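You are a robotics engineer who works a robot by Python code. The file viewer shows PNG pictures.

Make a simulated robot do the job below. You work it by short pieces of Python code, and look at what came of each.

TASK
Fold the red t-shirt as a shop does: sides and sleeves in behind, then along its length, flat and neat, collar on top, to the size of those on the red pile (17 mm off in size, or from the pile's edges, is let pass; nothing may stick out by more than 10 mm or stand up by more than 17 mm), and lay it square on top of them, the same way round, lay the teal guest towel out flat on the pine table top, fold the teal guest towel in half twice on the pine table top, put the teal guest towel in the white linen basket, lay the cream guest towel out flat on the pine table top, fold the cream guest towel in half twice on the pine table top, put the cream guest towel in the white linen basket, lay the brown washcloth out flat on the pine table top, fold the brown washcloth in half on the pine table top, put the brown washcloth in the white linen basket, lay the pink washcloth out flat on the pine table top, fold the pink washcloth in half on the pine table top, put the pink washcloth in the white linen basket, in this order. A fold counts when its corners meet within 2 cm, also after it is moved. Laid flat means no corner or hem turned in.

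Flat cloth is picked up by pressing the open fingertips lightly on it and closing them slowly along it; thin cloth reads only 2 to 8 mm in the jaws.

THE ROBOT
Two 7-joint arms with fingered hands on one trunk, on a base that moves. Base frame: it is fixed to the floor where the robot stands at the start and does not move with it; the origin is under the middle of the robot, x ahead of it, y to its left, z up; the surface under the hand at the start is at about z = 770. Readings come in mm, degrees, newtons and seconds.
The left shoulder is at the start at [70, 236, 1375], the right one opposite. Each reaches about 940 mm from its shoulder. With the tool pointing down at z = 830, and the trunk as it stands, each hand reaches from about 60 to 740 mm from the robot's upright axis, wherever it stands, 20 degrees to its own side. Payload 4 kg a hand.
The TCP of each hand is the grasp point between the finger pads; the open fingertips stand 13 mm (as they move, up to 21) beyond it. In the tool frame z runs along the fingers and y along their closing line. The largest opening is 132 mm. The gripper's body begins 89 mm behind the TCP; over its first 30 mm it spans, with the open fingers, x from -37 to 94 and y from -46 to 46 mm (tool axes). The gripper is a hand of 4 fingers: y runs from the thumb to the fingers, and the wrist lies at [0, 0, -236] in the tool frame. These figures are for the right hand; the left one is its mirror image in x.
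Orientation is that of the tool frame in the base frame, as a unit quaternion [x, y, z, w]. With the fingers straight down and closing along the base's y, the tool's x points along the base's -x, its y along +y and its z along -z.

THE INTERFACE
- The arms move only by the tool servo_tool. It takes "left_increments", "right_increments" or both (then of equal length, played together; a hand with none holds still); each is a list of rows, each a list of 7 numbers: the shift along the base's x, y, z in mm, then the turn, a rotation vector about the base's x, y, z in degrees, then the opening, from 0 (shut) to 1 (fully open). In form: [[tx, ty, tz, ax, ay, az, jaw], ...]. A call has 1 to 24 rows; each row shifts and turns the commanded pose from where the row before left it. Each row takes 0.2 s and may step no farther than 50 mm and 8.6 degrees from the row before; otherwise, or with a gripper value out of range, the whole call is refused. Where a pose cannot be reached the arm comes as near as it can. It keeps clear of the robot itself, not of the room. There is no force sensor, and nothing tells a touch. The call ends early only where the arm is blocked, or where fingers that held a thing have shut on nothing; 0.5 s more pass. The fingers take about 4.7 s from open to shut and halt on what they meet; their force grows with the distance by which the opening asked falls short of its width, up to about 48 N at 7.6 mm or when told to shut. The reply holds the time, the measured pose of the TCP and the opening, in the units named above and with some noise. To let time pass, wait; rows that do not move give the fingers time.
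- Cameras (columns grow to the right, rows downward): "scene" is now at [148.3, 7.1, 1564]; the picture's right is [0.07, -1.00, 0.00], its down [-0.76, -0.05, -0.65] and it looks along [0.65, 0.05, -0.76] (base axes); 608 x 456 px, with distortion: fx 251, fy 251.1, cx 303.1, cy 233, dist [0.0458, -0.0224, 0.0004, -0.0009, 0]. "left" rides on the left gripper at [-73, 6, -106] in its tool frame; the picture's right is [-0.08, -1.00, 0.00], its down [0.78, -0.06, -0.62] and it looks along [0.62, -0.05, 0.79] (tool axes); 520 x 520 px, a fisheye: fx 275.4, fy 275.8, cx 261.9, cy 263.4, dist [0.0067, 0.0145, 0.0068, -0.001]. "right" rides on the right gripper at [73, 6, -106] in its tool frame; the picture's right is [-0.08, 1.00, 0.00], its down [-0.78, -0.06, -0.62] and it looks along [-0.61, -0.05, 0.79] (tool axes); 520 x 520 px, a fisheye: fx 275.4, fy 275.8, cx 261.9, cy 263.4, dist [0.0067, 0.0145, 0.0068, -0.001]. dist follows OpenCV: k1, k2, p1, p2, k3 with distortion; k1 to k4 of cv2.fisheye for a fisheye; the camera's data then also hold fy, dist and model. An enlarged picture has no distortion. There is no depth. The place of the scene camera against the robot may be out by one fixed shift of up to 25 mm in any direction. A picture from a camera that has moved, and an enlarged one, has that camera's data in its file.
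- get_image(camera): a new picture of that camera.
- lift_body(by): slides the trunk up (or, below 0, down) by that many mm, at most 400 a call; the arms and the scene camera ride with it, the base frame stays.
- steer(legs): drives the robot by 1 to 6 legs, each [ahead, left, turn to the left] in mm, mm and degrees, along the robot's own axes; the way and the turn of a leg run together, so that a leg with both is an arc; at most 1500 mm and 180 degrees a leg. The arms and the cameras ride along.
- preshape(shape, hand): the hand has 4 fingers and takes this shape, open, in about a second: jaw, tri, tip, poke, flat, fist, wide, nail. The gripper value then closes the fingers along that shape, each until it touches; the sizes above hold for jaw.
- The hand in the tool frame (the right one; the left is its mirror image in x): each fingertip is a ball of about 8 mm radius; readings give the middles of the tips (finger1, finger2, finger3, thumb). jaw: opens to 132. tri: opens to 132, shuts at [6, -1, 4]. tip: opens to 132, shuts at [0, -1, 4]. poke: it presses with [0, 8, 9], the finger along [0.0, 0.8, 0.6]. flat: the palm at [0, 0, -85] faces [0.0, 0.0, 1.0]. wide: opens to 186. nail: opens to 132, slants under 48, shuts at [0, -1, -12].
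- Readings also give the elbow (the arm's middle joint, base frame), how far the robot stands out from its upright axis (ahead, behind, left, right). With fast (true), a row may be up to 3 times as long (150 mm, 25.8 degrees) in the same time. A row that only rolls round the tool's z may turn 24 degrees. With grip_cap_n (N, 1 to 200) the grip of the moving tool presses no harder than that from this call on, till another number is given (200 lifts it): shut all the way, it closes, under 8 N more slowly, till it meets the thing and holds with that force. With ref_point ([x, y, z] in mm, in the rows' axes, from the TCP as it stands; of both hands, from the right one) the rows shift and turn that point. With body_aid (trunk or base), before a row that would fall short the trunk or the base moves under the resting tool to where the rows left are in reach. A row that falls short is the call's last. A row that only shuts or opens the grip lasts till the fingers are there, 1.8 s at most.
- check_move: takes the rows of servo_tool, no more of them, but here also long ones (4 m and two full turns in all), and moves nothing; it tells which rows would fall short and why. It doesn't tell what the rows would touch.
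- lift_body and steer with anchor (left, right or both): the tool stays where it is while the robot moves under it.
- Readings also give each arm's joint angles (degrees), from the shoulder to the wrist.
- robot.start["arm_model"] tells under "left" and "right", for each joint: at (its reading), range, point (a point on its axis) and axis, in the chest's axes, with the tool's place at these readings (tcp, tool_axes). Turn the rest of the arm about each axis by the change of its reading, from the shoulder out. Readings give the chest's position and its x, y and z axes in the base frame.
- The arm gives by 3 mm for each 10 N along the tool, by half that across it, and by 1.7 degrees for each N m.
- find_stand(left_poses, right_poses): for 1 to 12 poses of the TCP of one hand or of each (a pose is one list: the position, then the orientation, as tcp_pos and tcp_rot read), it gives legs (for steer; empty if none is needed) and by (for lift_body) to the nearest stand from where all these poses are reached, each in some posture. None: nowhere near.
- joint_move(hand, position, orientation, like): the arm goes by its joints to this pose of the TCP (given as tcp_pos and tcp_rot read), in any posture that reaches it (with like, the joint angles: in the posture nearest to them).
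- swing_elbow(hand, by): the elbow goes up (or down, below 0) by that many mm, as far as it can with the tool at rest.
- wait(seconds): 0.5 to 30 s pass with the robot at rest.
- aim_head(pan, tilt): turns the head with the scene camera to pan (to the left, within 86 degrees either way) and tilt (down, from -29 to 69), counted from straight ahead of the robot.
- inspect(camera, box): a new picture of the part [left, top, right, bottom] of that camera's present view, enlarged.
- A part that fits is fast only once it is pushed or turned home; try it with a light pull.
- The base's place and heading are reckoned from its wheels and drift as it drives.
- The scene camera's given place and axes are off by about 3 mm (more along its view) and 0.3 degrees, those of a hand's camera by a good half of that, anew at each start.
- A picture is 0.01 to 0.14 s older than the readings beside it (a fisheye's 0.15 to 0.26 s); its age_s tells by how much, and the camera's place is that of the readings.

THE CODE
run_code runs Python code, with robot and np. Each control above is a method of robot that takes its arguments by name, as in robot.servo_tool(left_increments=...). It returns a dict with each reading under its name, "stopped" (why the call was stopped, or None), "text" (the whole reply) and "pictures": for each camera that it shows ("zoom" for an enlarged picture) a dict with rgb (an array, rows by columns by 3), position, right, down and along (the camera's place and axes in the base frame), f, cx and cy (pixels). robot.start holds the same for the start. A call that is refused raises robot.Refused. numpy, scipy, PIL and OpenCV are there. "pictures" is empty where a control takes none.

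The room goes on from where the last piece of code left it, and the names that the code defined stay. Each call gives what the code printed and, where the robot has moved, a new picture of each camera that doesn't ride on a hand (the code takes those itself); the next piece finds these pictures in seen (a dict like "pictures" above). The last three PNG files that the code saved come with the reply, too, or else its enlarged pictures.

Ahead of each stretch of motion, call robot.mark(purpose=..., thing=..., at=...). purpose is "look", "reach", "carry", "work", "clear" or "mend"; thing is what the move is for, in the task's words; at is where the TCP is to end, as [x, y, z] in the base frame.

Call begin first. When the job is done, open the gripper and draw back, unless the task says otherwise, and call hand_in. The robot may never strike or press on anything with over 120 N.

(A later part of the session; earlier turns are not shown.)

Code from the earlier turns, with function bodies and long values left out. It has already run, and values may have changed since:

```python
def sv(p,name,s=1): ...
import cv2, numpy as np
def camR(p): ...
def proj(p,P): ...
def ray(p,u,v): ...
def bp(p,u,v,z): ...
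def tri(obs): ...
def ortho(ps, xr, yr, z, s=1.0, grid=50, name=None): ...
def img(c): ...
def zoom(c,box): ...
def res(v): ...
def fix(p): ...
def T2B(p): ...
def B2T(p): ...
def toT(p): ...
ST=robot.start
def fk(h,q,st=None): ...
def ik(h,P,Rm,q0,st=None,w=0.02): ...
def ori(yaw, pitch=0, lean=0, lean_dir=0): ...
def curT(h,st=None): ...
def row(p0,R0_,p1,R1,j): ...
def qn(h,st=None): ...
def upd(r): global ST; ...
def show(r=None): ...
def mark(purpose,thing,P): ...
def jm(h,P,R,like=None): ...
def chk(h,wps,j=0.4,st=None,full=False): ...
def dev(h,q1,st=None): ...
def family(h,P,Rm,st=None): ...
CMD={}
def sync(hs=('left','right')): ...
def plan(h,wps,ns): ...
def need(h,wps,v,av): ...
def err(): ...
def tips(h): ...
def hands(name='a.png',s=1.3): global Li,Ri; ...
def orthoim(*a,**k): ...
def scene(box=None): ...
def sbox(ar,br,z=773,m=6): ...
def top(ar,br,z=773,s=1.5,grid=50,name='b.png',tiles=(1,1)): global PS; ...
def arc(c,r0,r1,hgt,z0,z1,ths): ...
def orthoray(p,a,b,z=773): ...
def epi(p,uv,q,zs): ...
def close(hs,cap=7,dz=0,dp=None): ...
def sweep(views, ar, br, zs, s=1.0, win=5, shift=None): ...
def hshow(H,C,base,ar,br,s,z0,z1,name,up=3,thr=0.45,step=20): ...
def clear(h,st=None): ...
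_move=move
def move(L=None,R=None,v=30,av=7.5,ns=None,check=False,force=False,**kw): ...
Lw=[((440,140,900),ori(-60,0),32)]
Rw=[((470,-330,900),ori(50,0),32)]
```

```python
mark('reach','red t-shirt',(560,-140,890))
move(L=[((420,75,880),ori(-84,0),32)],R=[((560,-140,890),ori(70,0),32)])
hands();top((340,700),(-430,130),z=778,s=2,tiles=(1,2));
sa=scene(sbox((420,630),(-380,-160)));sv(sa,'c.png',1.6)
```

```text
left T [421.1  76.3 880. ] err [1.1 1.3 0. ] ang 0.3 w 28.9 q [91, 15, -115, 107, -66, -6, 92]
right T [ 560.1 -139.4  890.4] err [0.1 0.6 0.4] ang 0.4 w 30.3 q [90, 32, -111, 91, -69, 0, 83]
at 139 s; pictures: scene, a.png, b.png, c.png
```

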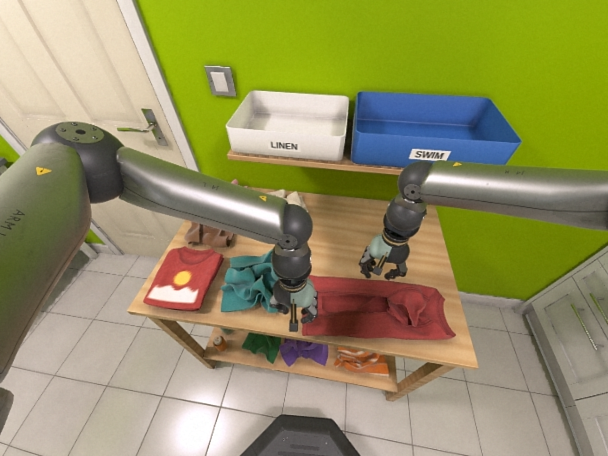

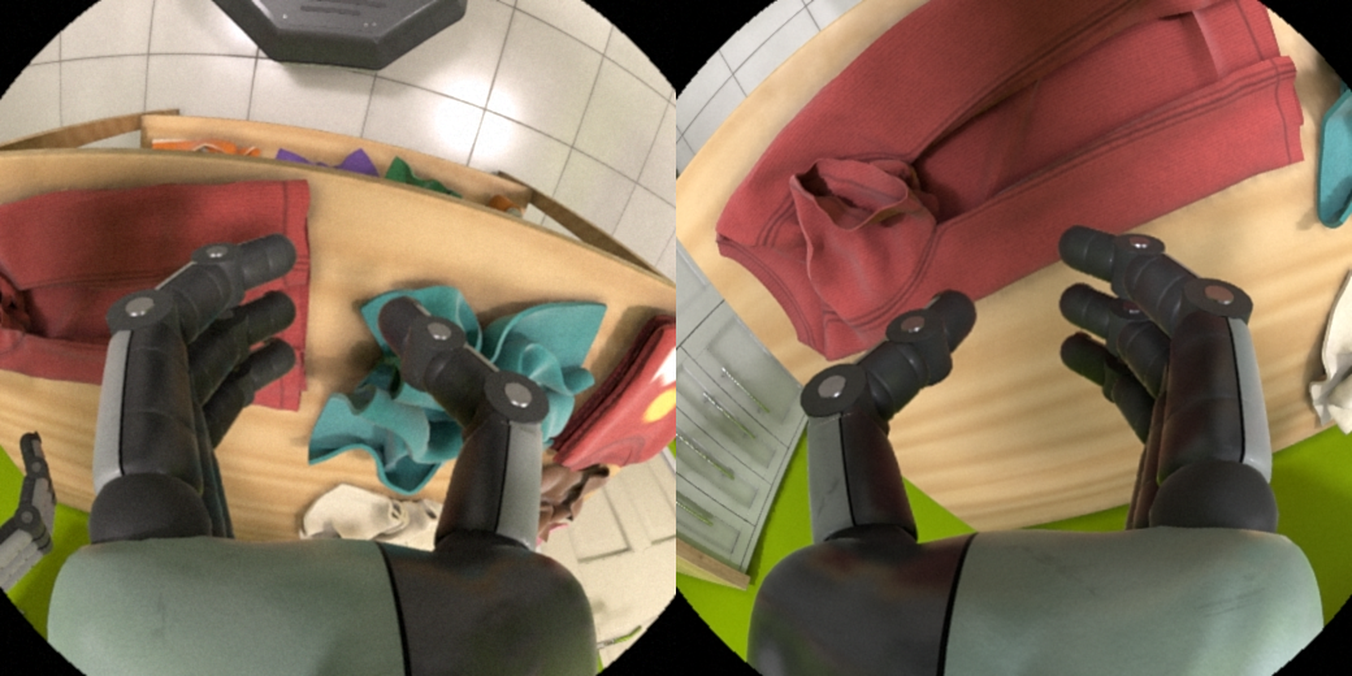

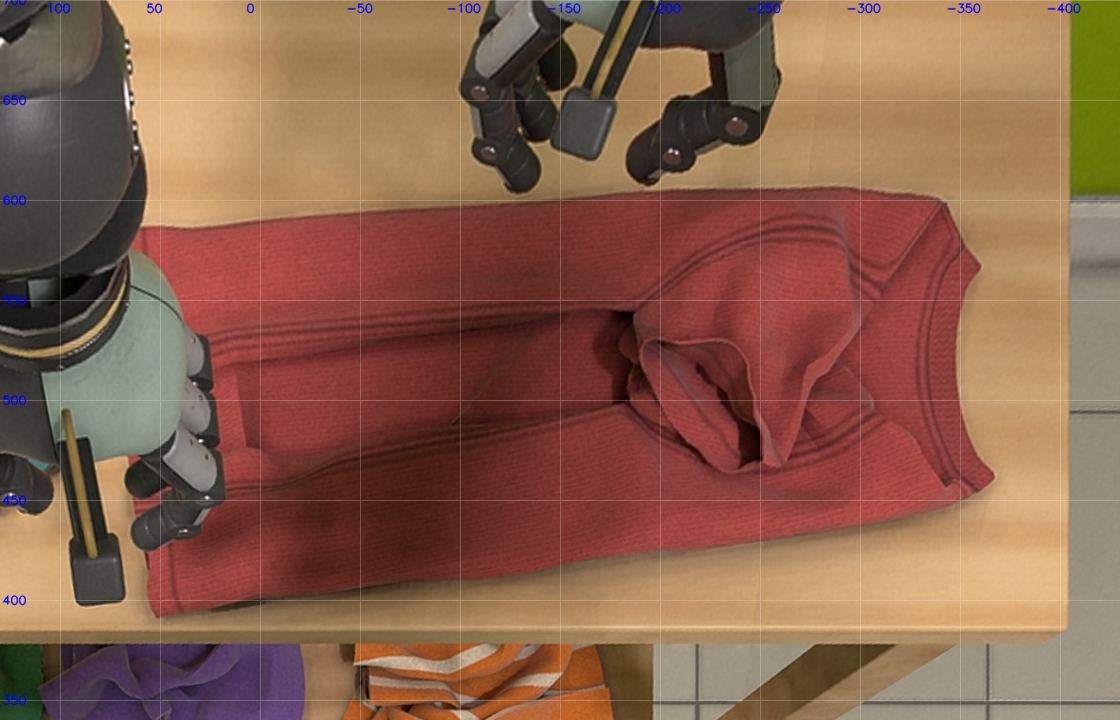

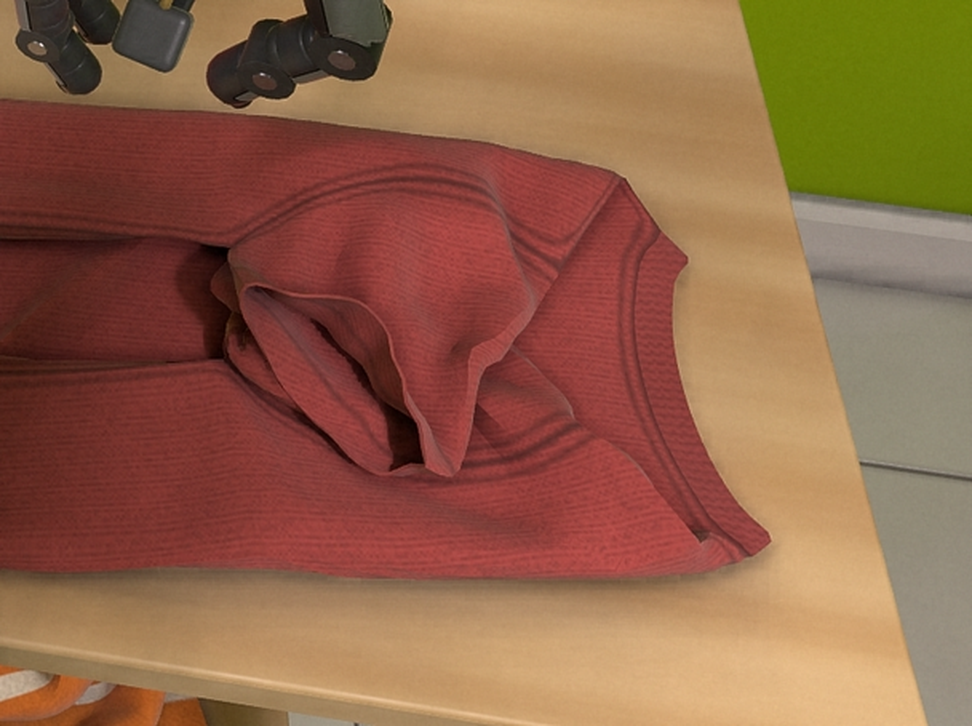

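```python
ra=toT(zoom('right',[60,90,240,270]));sv(ra,'a.png',1.7)
ar,br=(420,620),(-380,-140)
H,C=sweep([[sa],[toT(Ri),ra]],ar,br,np.arange(770,825,1.0),win=4);hshow(H,C,[sa],ar,br,1,770,820,'b.png',up=3)
```

```text
at 139 s; pictures: a.png, b.png
```

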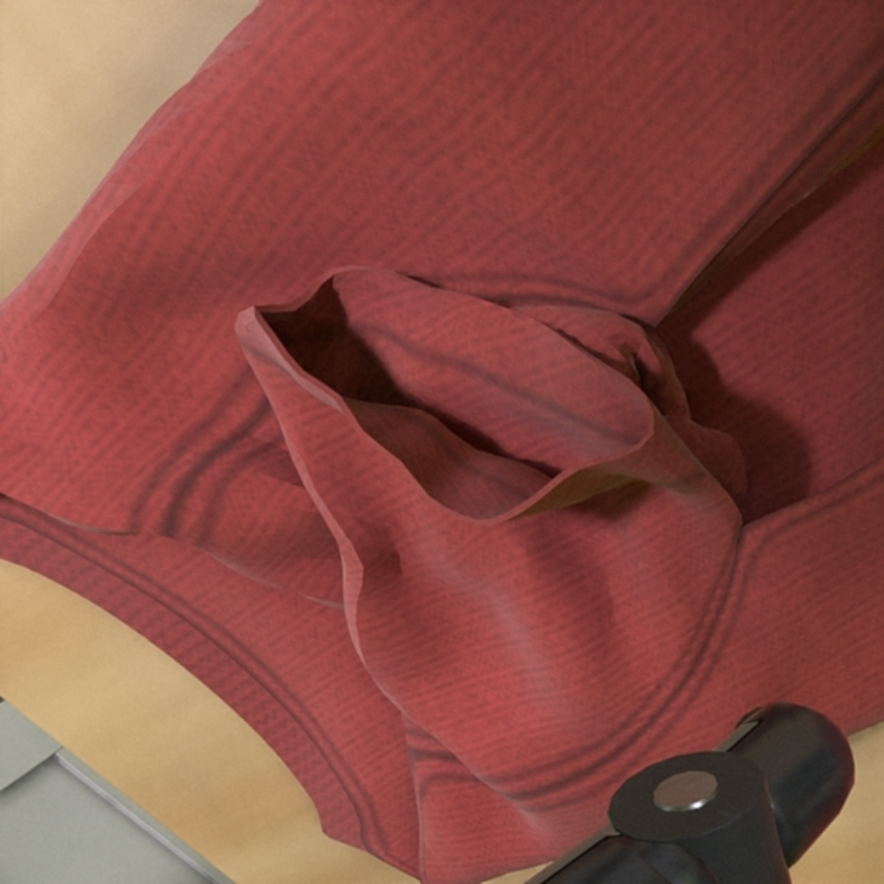

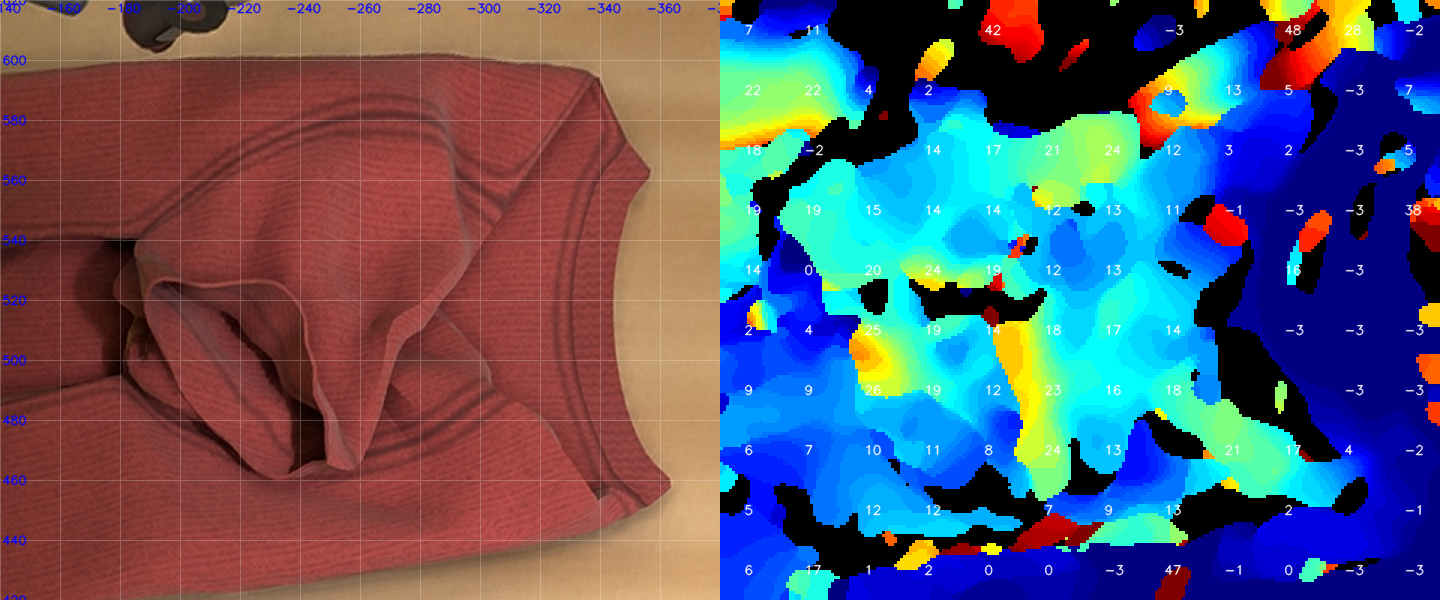

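```python
for n,a,b in [('inner',(249,289),(654,425)),('lip1',(300,297),(565,473)),('lip2',(375,312),(490,521)),('lip3',(403,388),(350,412)),('tip',(452,472),(240,318)),('armpit',(230,247),(743,524))]:
    print(n,tri([(sa,a[0]/1.6,a[1]/1.6),(ra,b[0]/1.7,b[1]/1.7)]))
```

```text
inner (array([ 510.4, -182.8,  810.9]), array([1.6, 1.6]))
lip1 (array([ 510.1, -202. ,  811.9]), array([0.1, 0.1]))
lip2 (array([ 513.4, -230.6,  800. ]), array([1.7, 1.7]))
lip3 (array([ 484.4, -237. ,  804.5]), array([0.4, 0.4]))
tip (array([ 462.2, -254.5,  789.7]), array([1.7, 1.7]))
armpit (array([ 537.7, -183.8,  790.1]), array([0.7, 0.7]))
at 139 s; pictures: none, as the robot has not moved
```

```python
Lw=[((480,35,840),ori(-150,0),90),((491,26,815),ori(-175,0),126)]
Rw=[((525,-195,850),ori(20,0),20),((512,-203,828),ori(2,2),18)]
mark('mend','red t-shirt',Lw[-1][0])
move(L=Lw,R=Rw,v=20)
print(ST['left_fingertips'],tips('left'),tips('right'))
hands()
```

```text
left T [492.1  26.8 815.7] err [1.1 0.8 0.7] ang 0.5 w 104.0 q [91, -2, -129, 82, -52, 6, -4]
right T [ 512.2 -203.6  828.9] err [ 0.2 -0.6  0.9] ang 0.2 w 18.9 q [79, 45, -106, 100, -66, -14, 146]
[[-23.3, 64.4, 5.9], [-0.2, 63.5, 6.7], [22.4, 64.7, 6.0], [-0.5, -64.2, 4.5]] [[425.9  44.4 810.2]
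 [428.8  21.5 809.3]
 [429.6  -1.1 809.8]
 [556.   33.  810.9]] [[ 529.5 -180.1  824.2]
 [ 529.3 -202.6  824.3]
 [ 530.4 -225.4  824. ]
 [ 493.4 -203.8  824.3]]
at 144 s; pictures: scene, a.png
```

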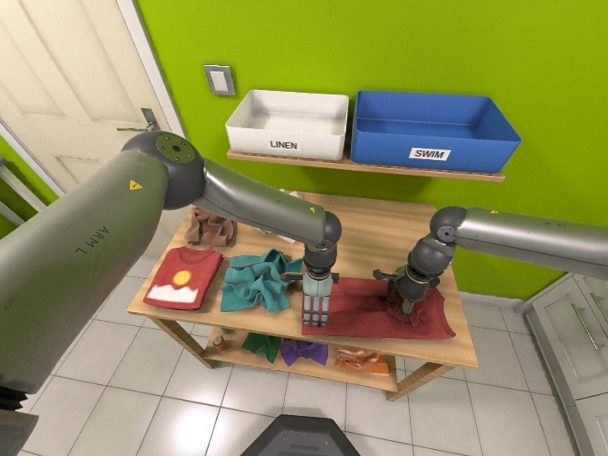

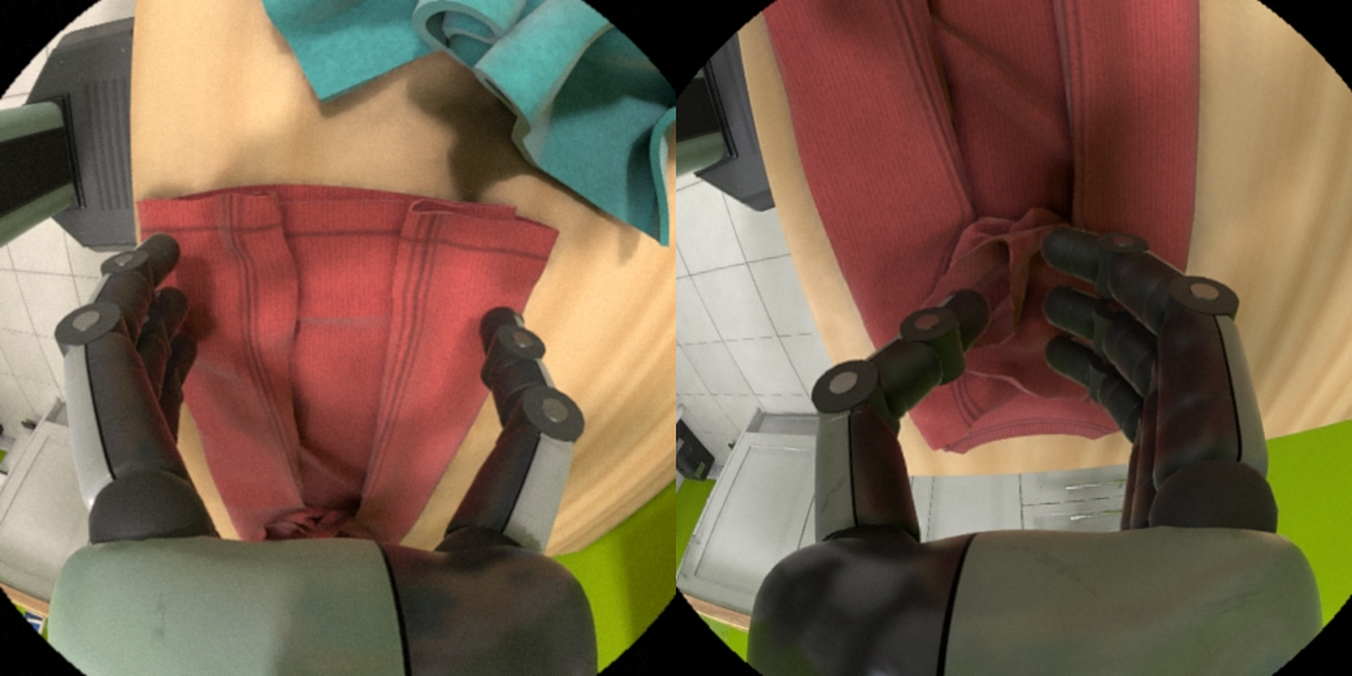

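```python
sv(orthoim(toT(Li),(370,620),(-80,100),778,3,grid=20),'b.png')
mark('mend','red t-shirt',(493,26,790.5))
move(L=[((493,26,790.5),ori(-175,1),126)],R=[((512,-203,806),None,18)],v=6)
print(tips('left'),ST['left_grip_width'])
move(L=[(None,None,90)],R=[(None,None,0)],ns=[8])
print(tips('left'))
upd(robot.wait(seconds=1.0));err()
hands();sv(orthoim(toT(Li),(370,620),(-80,100),778,3,grid=20),'c.png')
```

```text
left T [494.4  26.9 791.6] err [1.4 0.9 1.1] ang 0.5 w 125.1 q [86, -2, -127, 77, -53, 5, -8]
right T [ 512.6 -203.5  807.1] err [ 0.6 -0.5  1.1] ang 0.3 w 18.9 q [76, 44, -106, 97, -64, -15, 144]
[[420.7  43.4 787.9]
 [423.3  20.2 788. ]
 [426.1  -2.5 787.9]
 [567.4  33.9 787.3]] 125.1
left T [494.4  26.9 791.7] err [1.4 0.9 1.2] ang 0.4 w 104.3 q [86, -2, -127, 77, -53, 5, -8]
right T [ 512.4 -203.3  807. ] err [ 0.4 -0.3  1. ] ang 0.3 w 4.1 q [76, 44, -106, 97, -64, -15, 144]
[[433.4  44.7 787.2]
 [437.3  22.1 786.1]
 [436.1  -1.5 786.5]
 [549.   31.5 786. ]]
left T [494.4  26.9 791.5] err [1.4 0.9 1. ] ang 0.4 w 85.5 q [86, -2, -127, 77, -53, 5, -8]
right T [ 512.4 -203.3  807. ] err [ 0.4 -0.3  1. ] ang 0.3 w 0.0 q [76, 44, -106, 97, -64, -15, 144]
at 149 s; pictures: scene, b.png, a.png, c.png
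```

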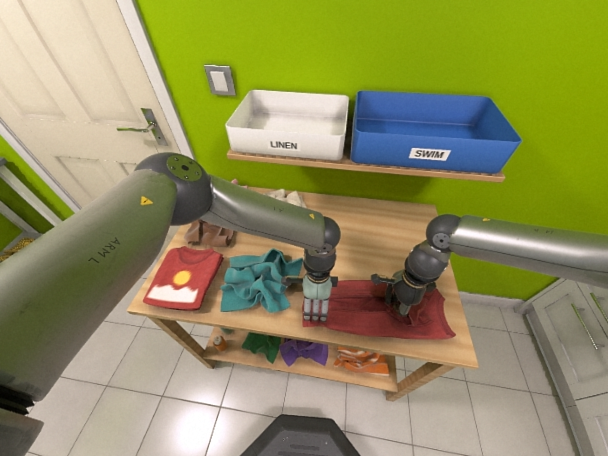

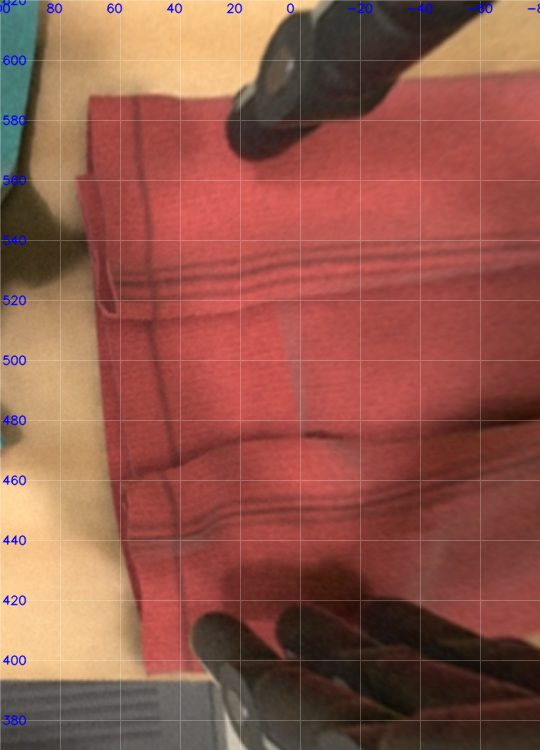

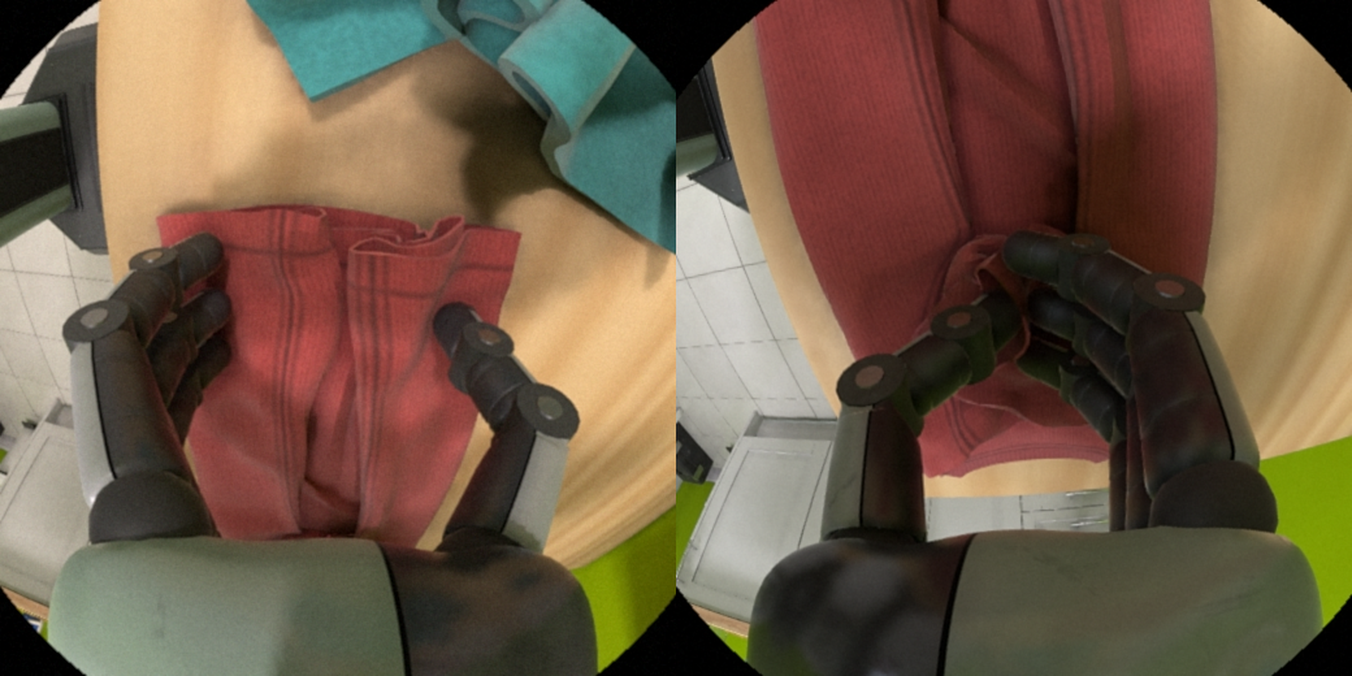

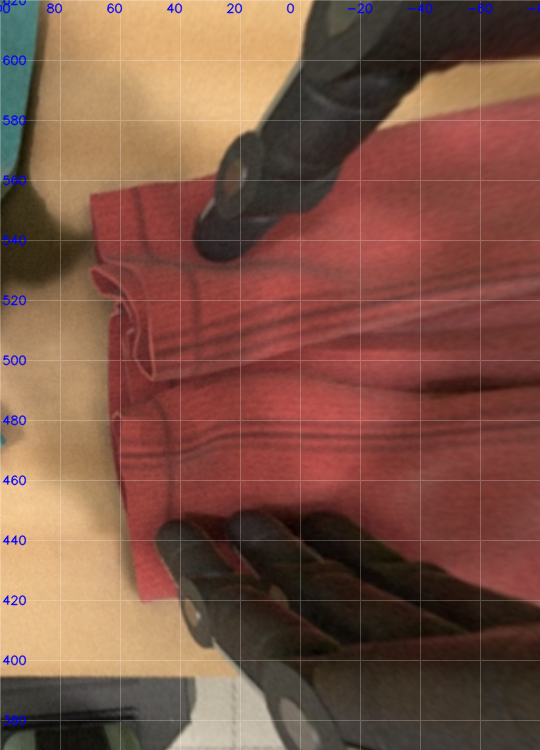

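```python
L_a=Li
mark('mend','red t-shirt',(515,28,828))
move(L=[((493,26,803),None,88),((515,28,830),ori(-175,2),30)],ns=[2,10])
upd(robot.wait(seconds=0.5))
hands();top((340,700),(-250,130),z=778,s=2.5);
la=toT(zoom('left',[100,110,420,330]));sv(la,'c.png',1.8)
```

```text
left T [516.   28.7 830.5] err [1.  0.7 0.5] ang 0.4 w 34.0 q [90, -2, -125, 76, -56, 10, -10]
right T [ 512.4 -203.3  807.1] err [ 0.4 -0.3  1.1] ang 0.3 w 0.0 q [76, 44, -106, 97, -64, -15, 144]
at 153 s; pictures: scene, a.png, b.png, c.png
```

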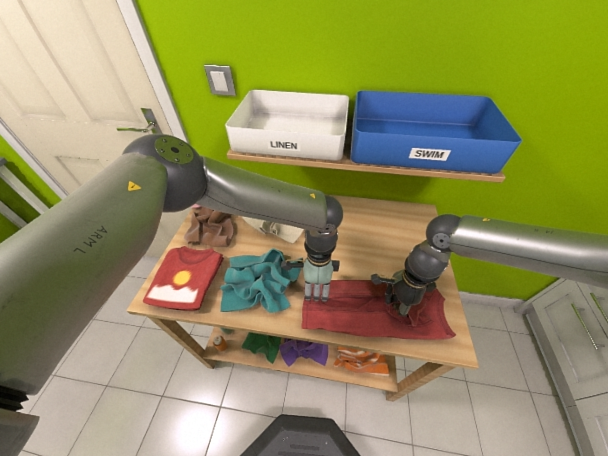

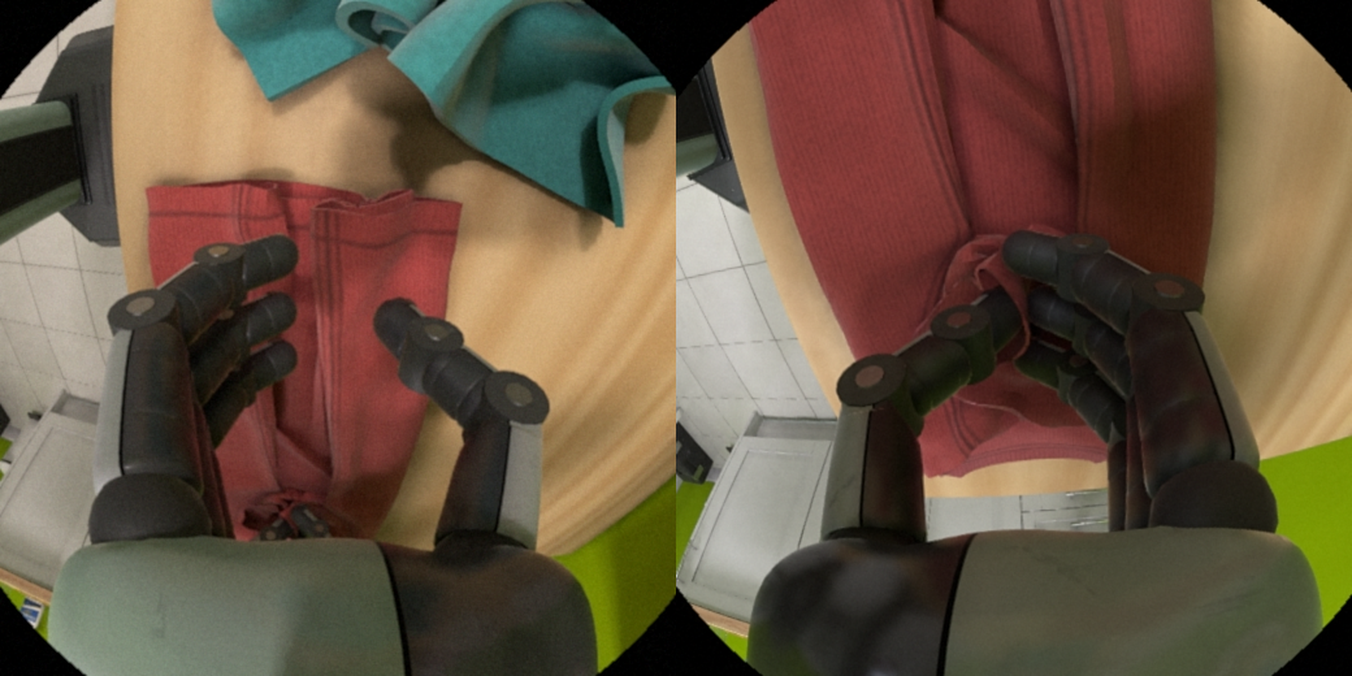

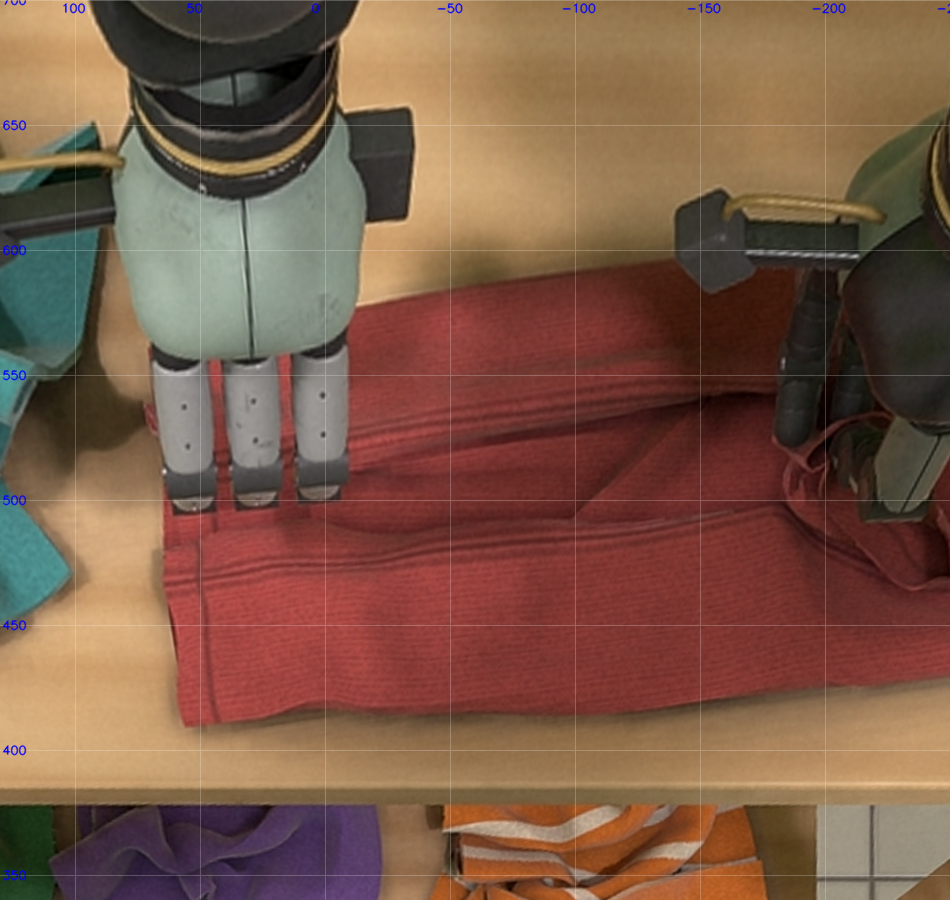

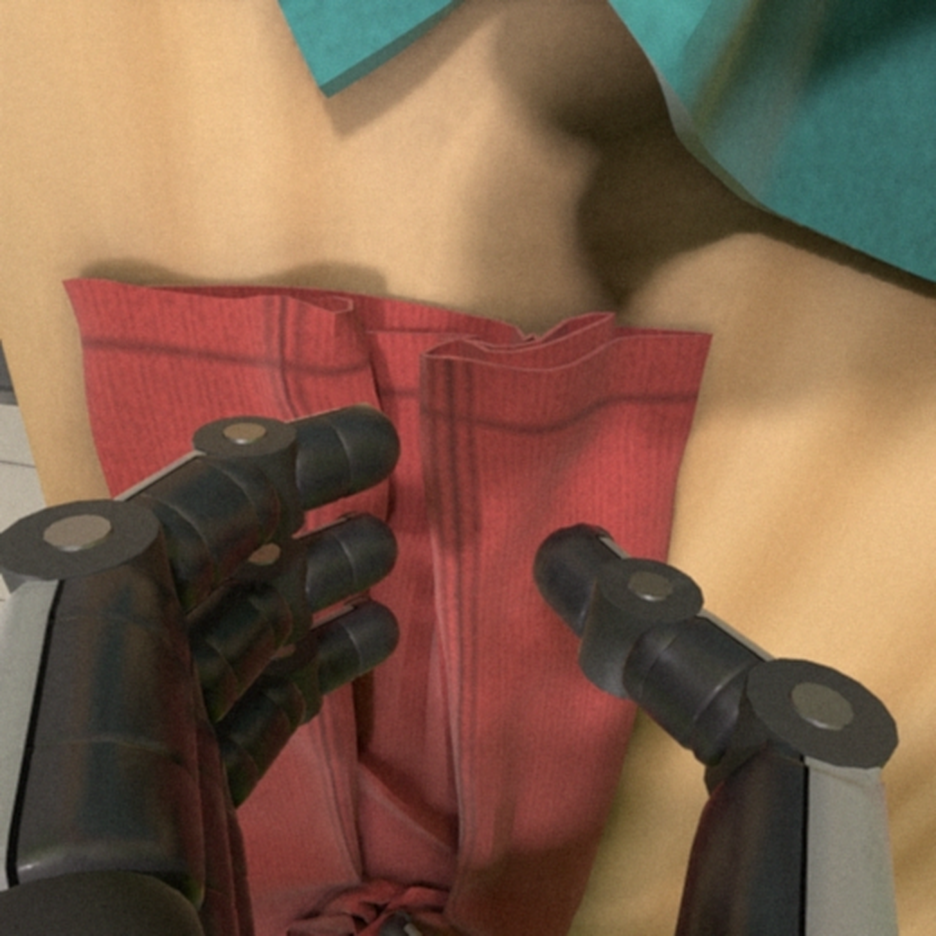

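```python
sv(orthoim(toT(Li),(400,600),(-60,100),790,4,grid=20),'b.png')
mark('mend','red t-shirt',(511,34,798))
move(L=[((511,34,815),ori(-173,2),20),((511,34,797),None,20)],v=[10,6])
hands('c.png')
close(['left'])
hands()
```

```text
left T [512.   34.7 797.3] err [1.  0.7 0.3] ang 0.3 w 21.5 q [86, -2, -126, 73, -54, 8, -10]
right T [ 512.5 -203.4  807. ] err [ 0.5 -0.4  1. ] ang 0.3 w 0.0 q [76, 44, -106, 97, -64, -15, 144]
left T [512.   34.7 797.4] err [1.  0.7 0.4] ang 0.3 w 9.6 q [86, -2, -126, 73, -54, 8, -10]
right T [ 512.5 -203.3  807. ] err [ 0.5 -0.3  1. ] ang 0.3 w 0.0 q [76, 44, -106, 97, -64, -15, 144]
left w 4.4 [[-21.9, 7.3, 4.0], [0.9, 11.3, 5.3], [23.2, 7.5, 4.1], [0.1, -7.7, 1.9]]
at 157 s; pictures: scene, b.png, c.png, a.png
```

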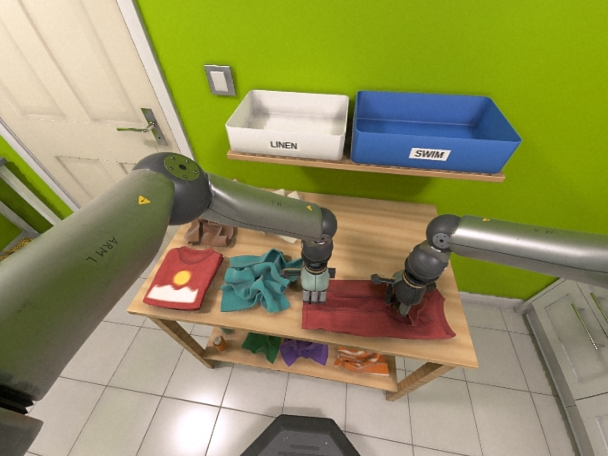

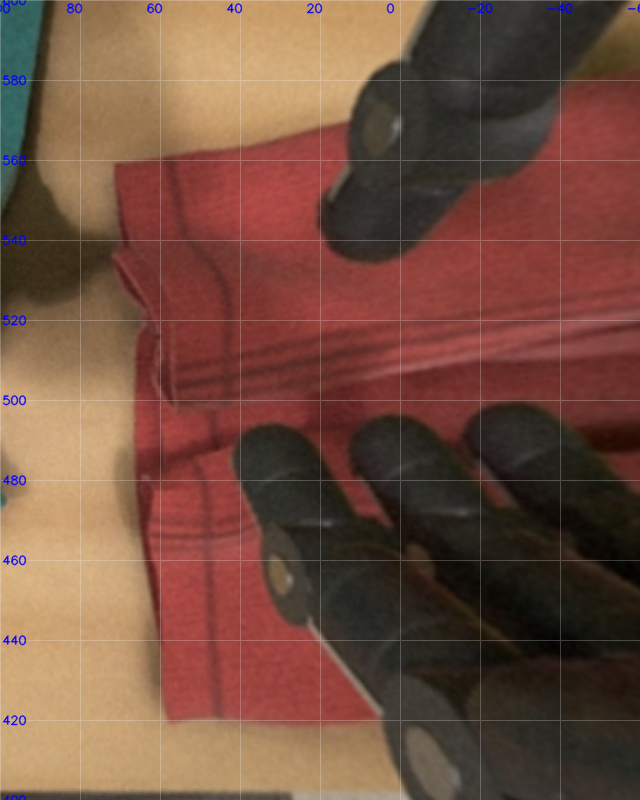

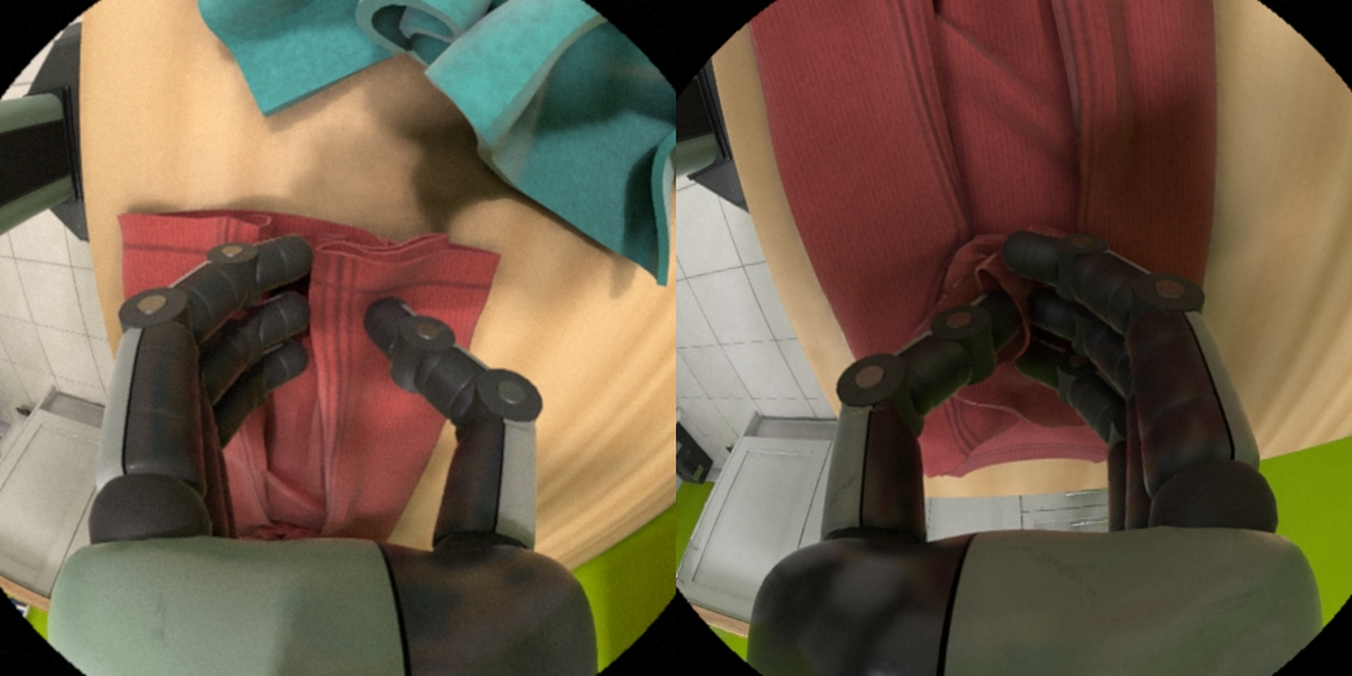

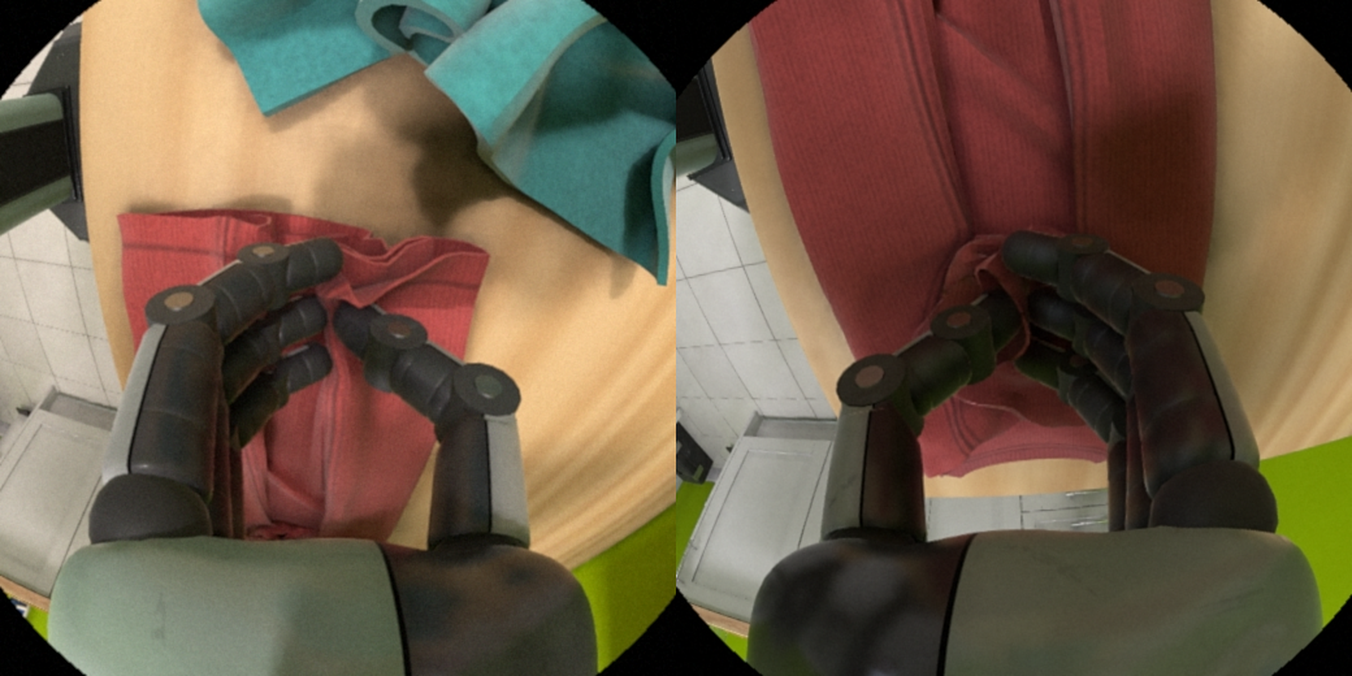

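```python
mark('mend','red t-shirt',(596,40,838))
move(L=[((545,37,822),ori(-173,4),0),((596,42,838),ori(-174,8),0)],v=12)
hands();top((340,700),(-250,130),z=778,s=2.5);
```

```text
left T [597.   41.4 838. ] err [ 1.  -0.6  0. ] ang 0.3 w 2.6 q [84, -14, -132, 35, -64, 34, -32]
right T [ 512.5 -203.3  807. ] err [ 0.5 -0.3  1. ] ang 0.3 w 0.0 q [76, 44, -106, 97, -64, -15, 144]
at 160 s; pictures: scene, a.png, b.png
```

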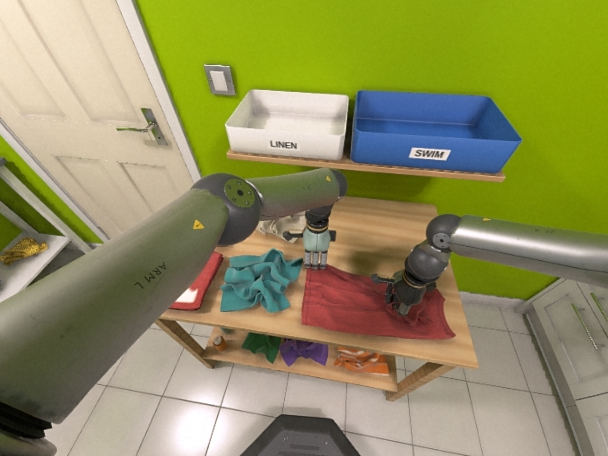

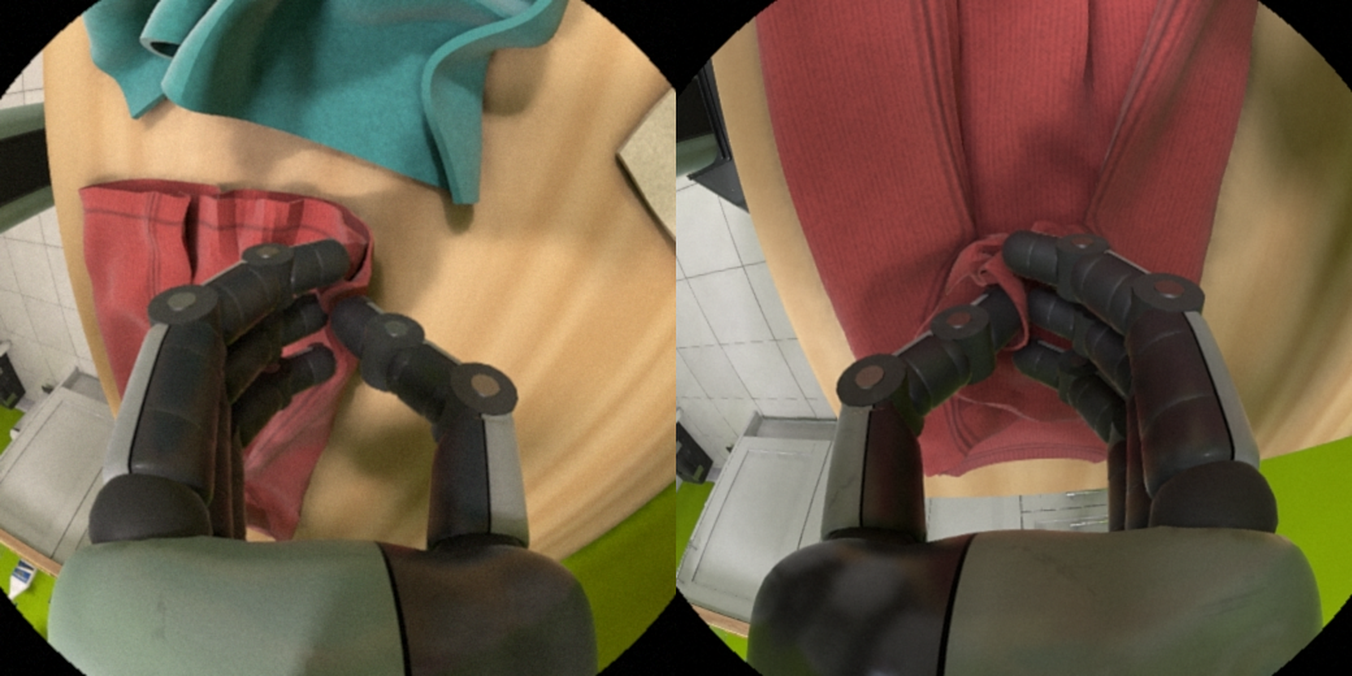

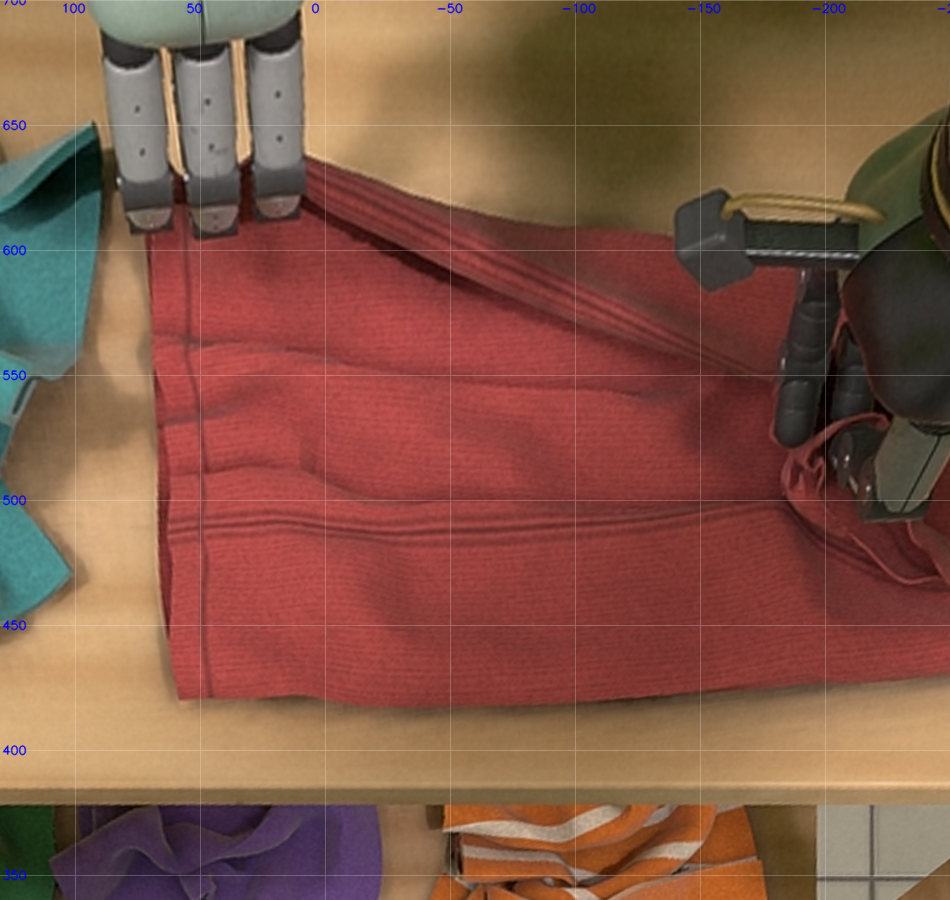

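```python
mark('work','red t-shirt',(526,40,798))
move(L=[((575,42,832),ori(-174,0),0),((548,41,813),ori(-174,-8),0),((524,40,799),ori(-174,-14),0)],
     R=[((506,-202,808),ori(1,6),0),((496,-200,805),ori(0,12),0),((484,-198,801),ori(-2,18),0)],v=10)
hands();top((340,700),(-430,130),z=778,s=2,tiles=(1,2));sv(orthoim(toT(Li),(390,620),(-80,100),778,3,grid=20),'c.png')
```

```text
left T [525.   40.3 798.9] err [ 1.   0.3 -0.1] ang 0.3 w 2.6 q [82, 4, -120, 84, -57, -18, -8]
right T [ 484.2 -198.9  802.5] err [ 0.2 -0.9  1.5] ang 0.4 w 0.0 q [71, 50, -109, 113, -54, -40, 152]
at 163 s; pictures: scene, a.png, b.png, c.png
```

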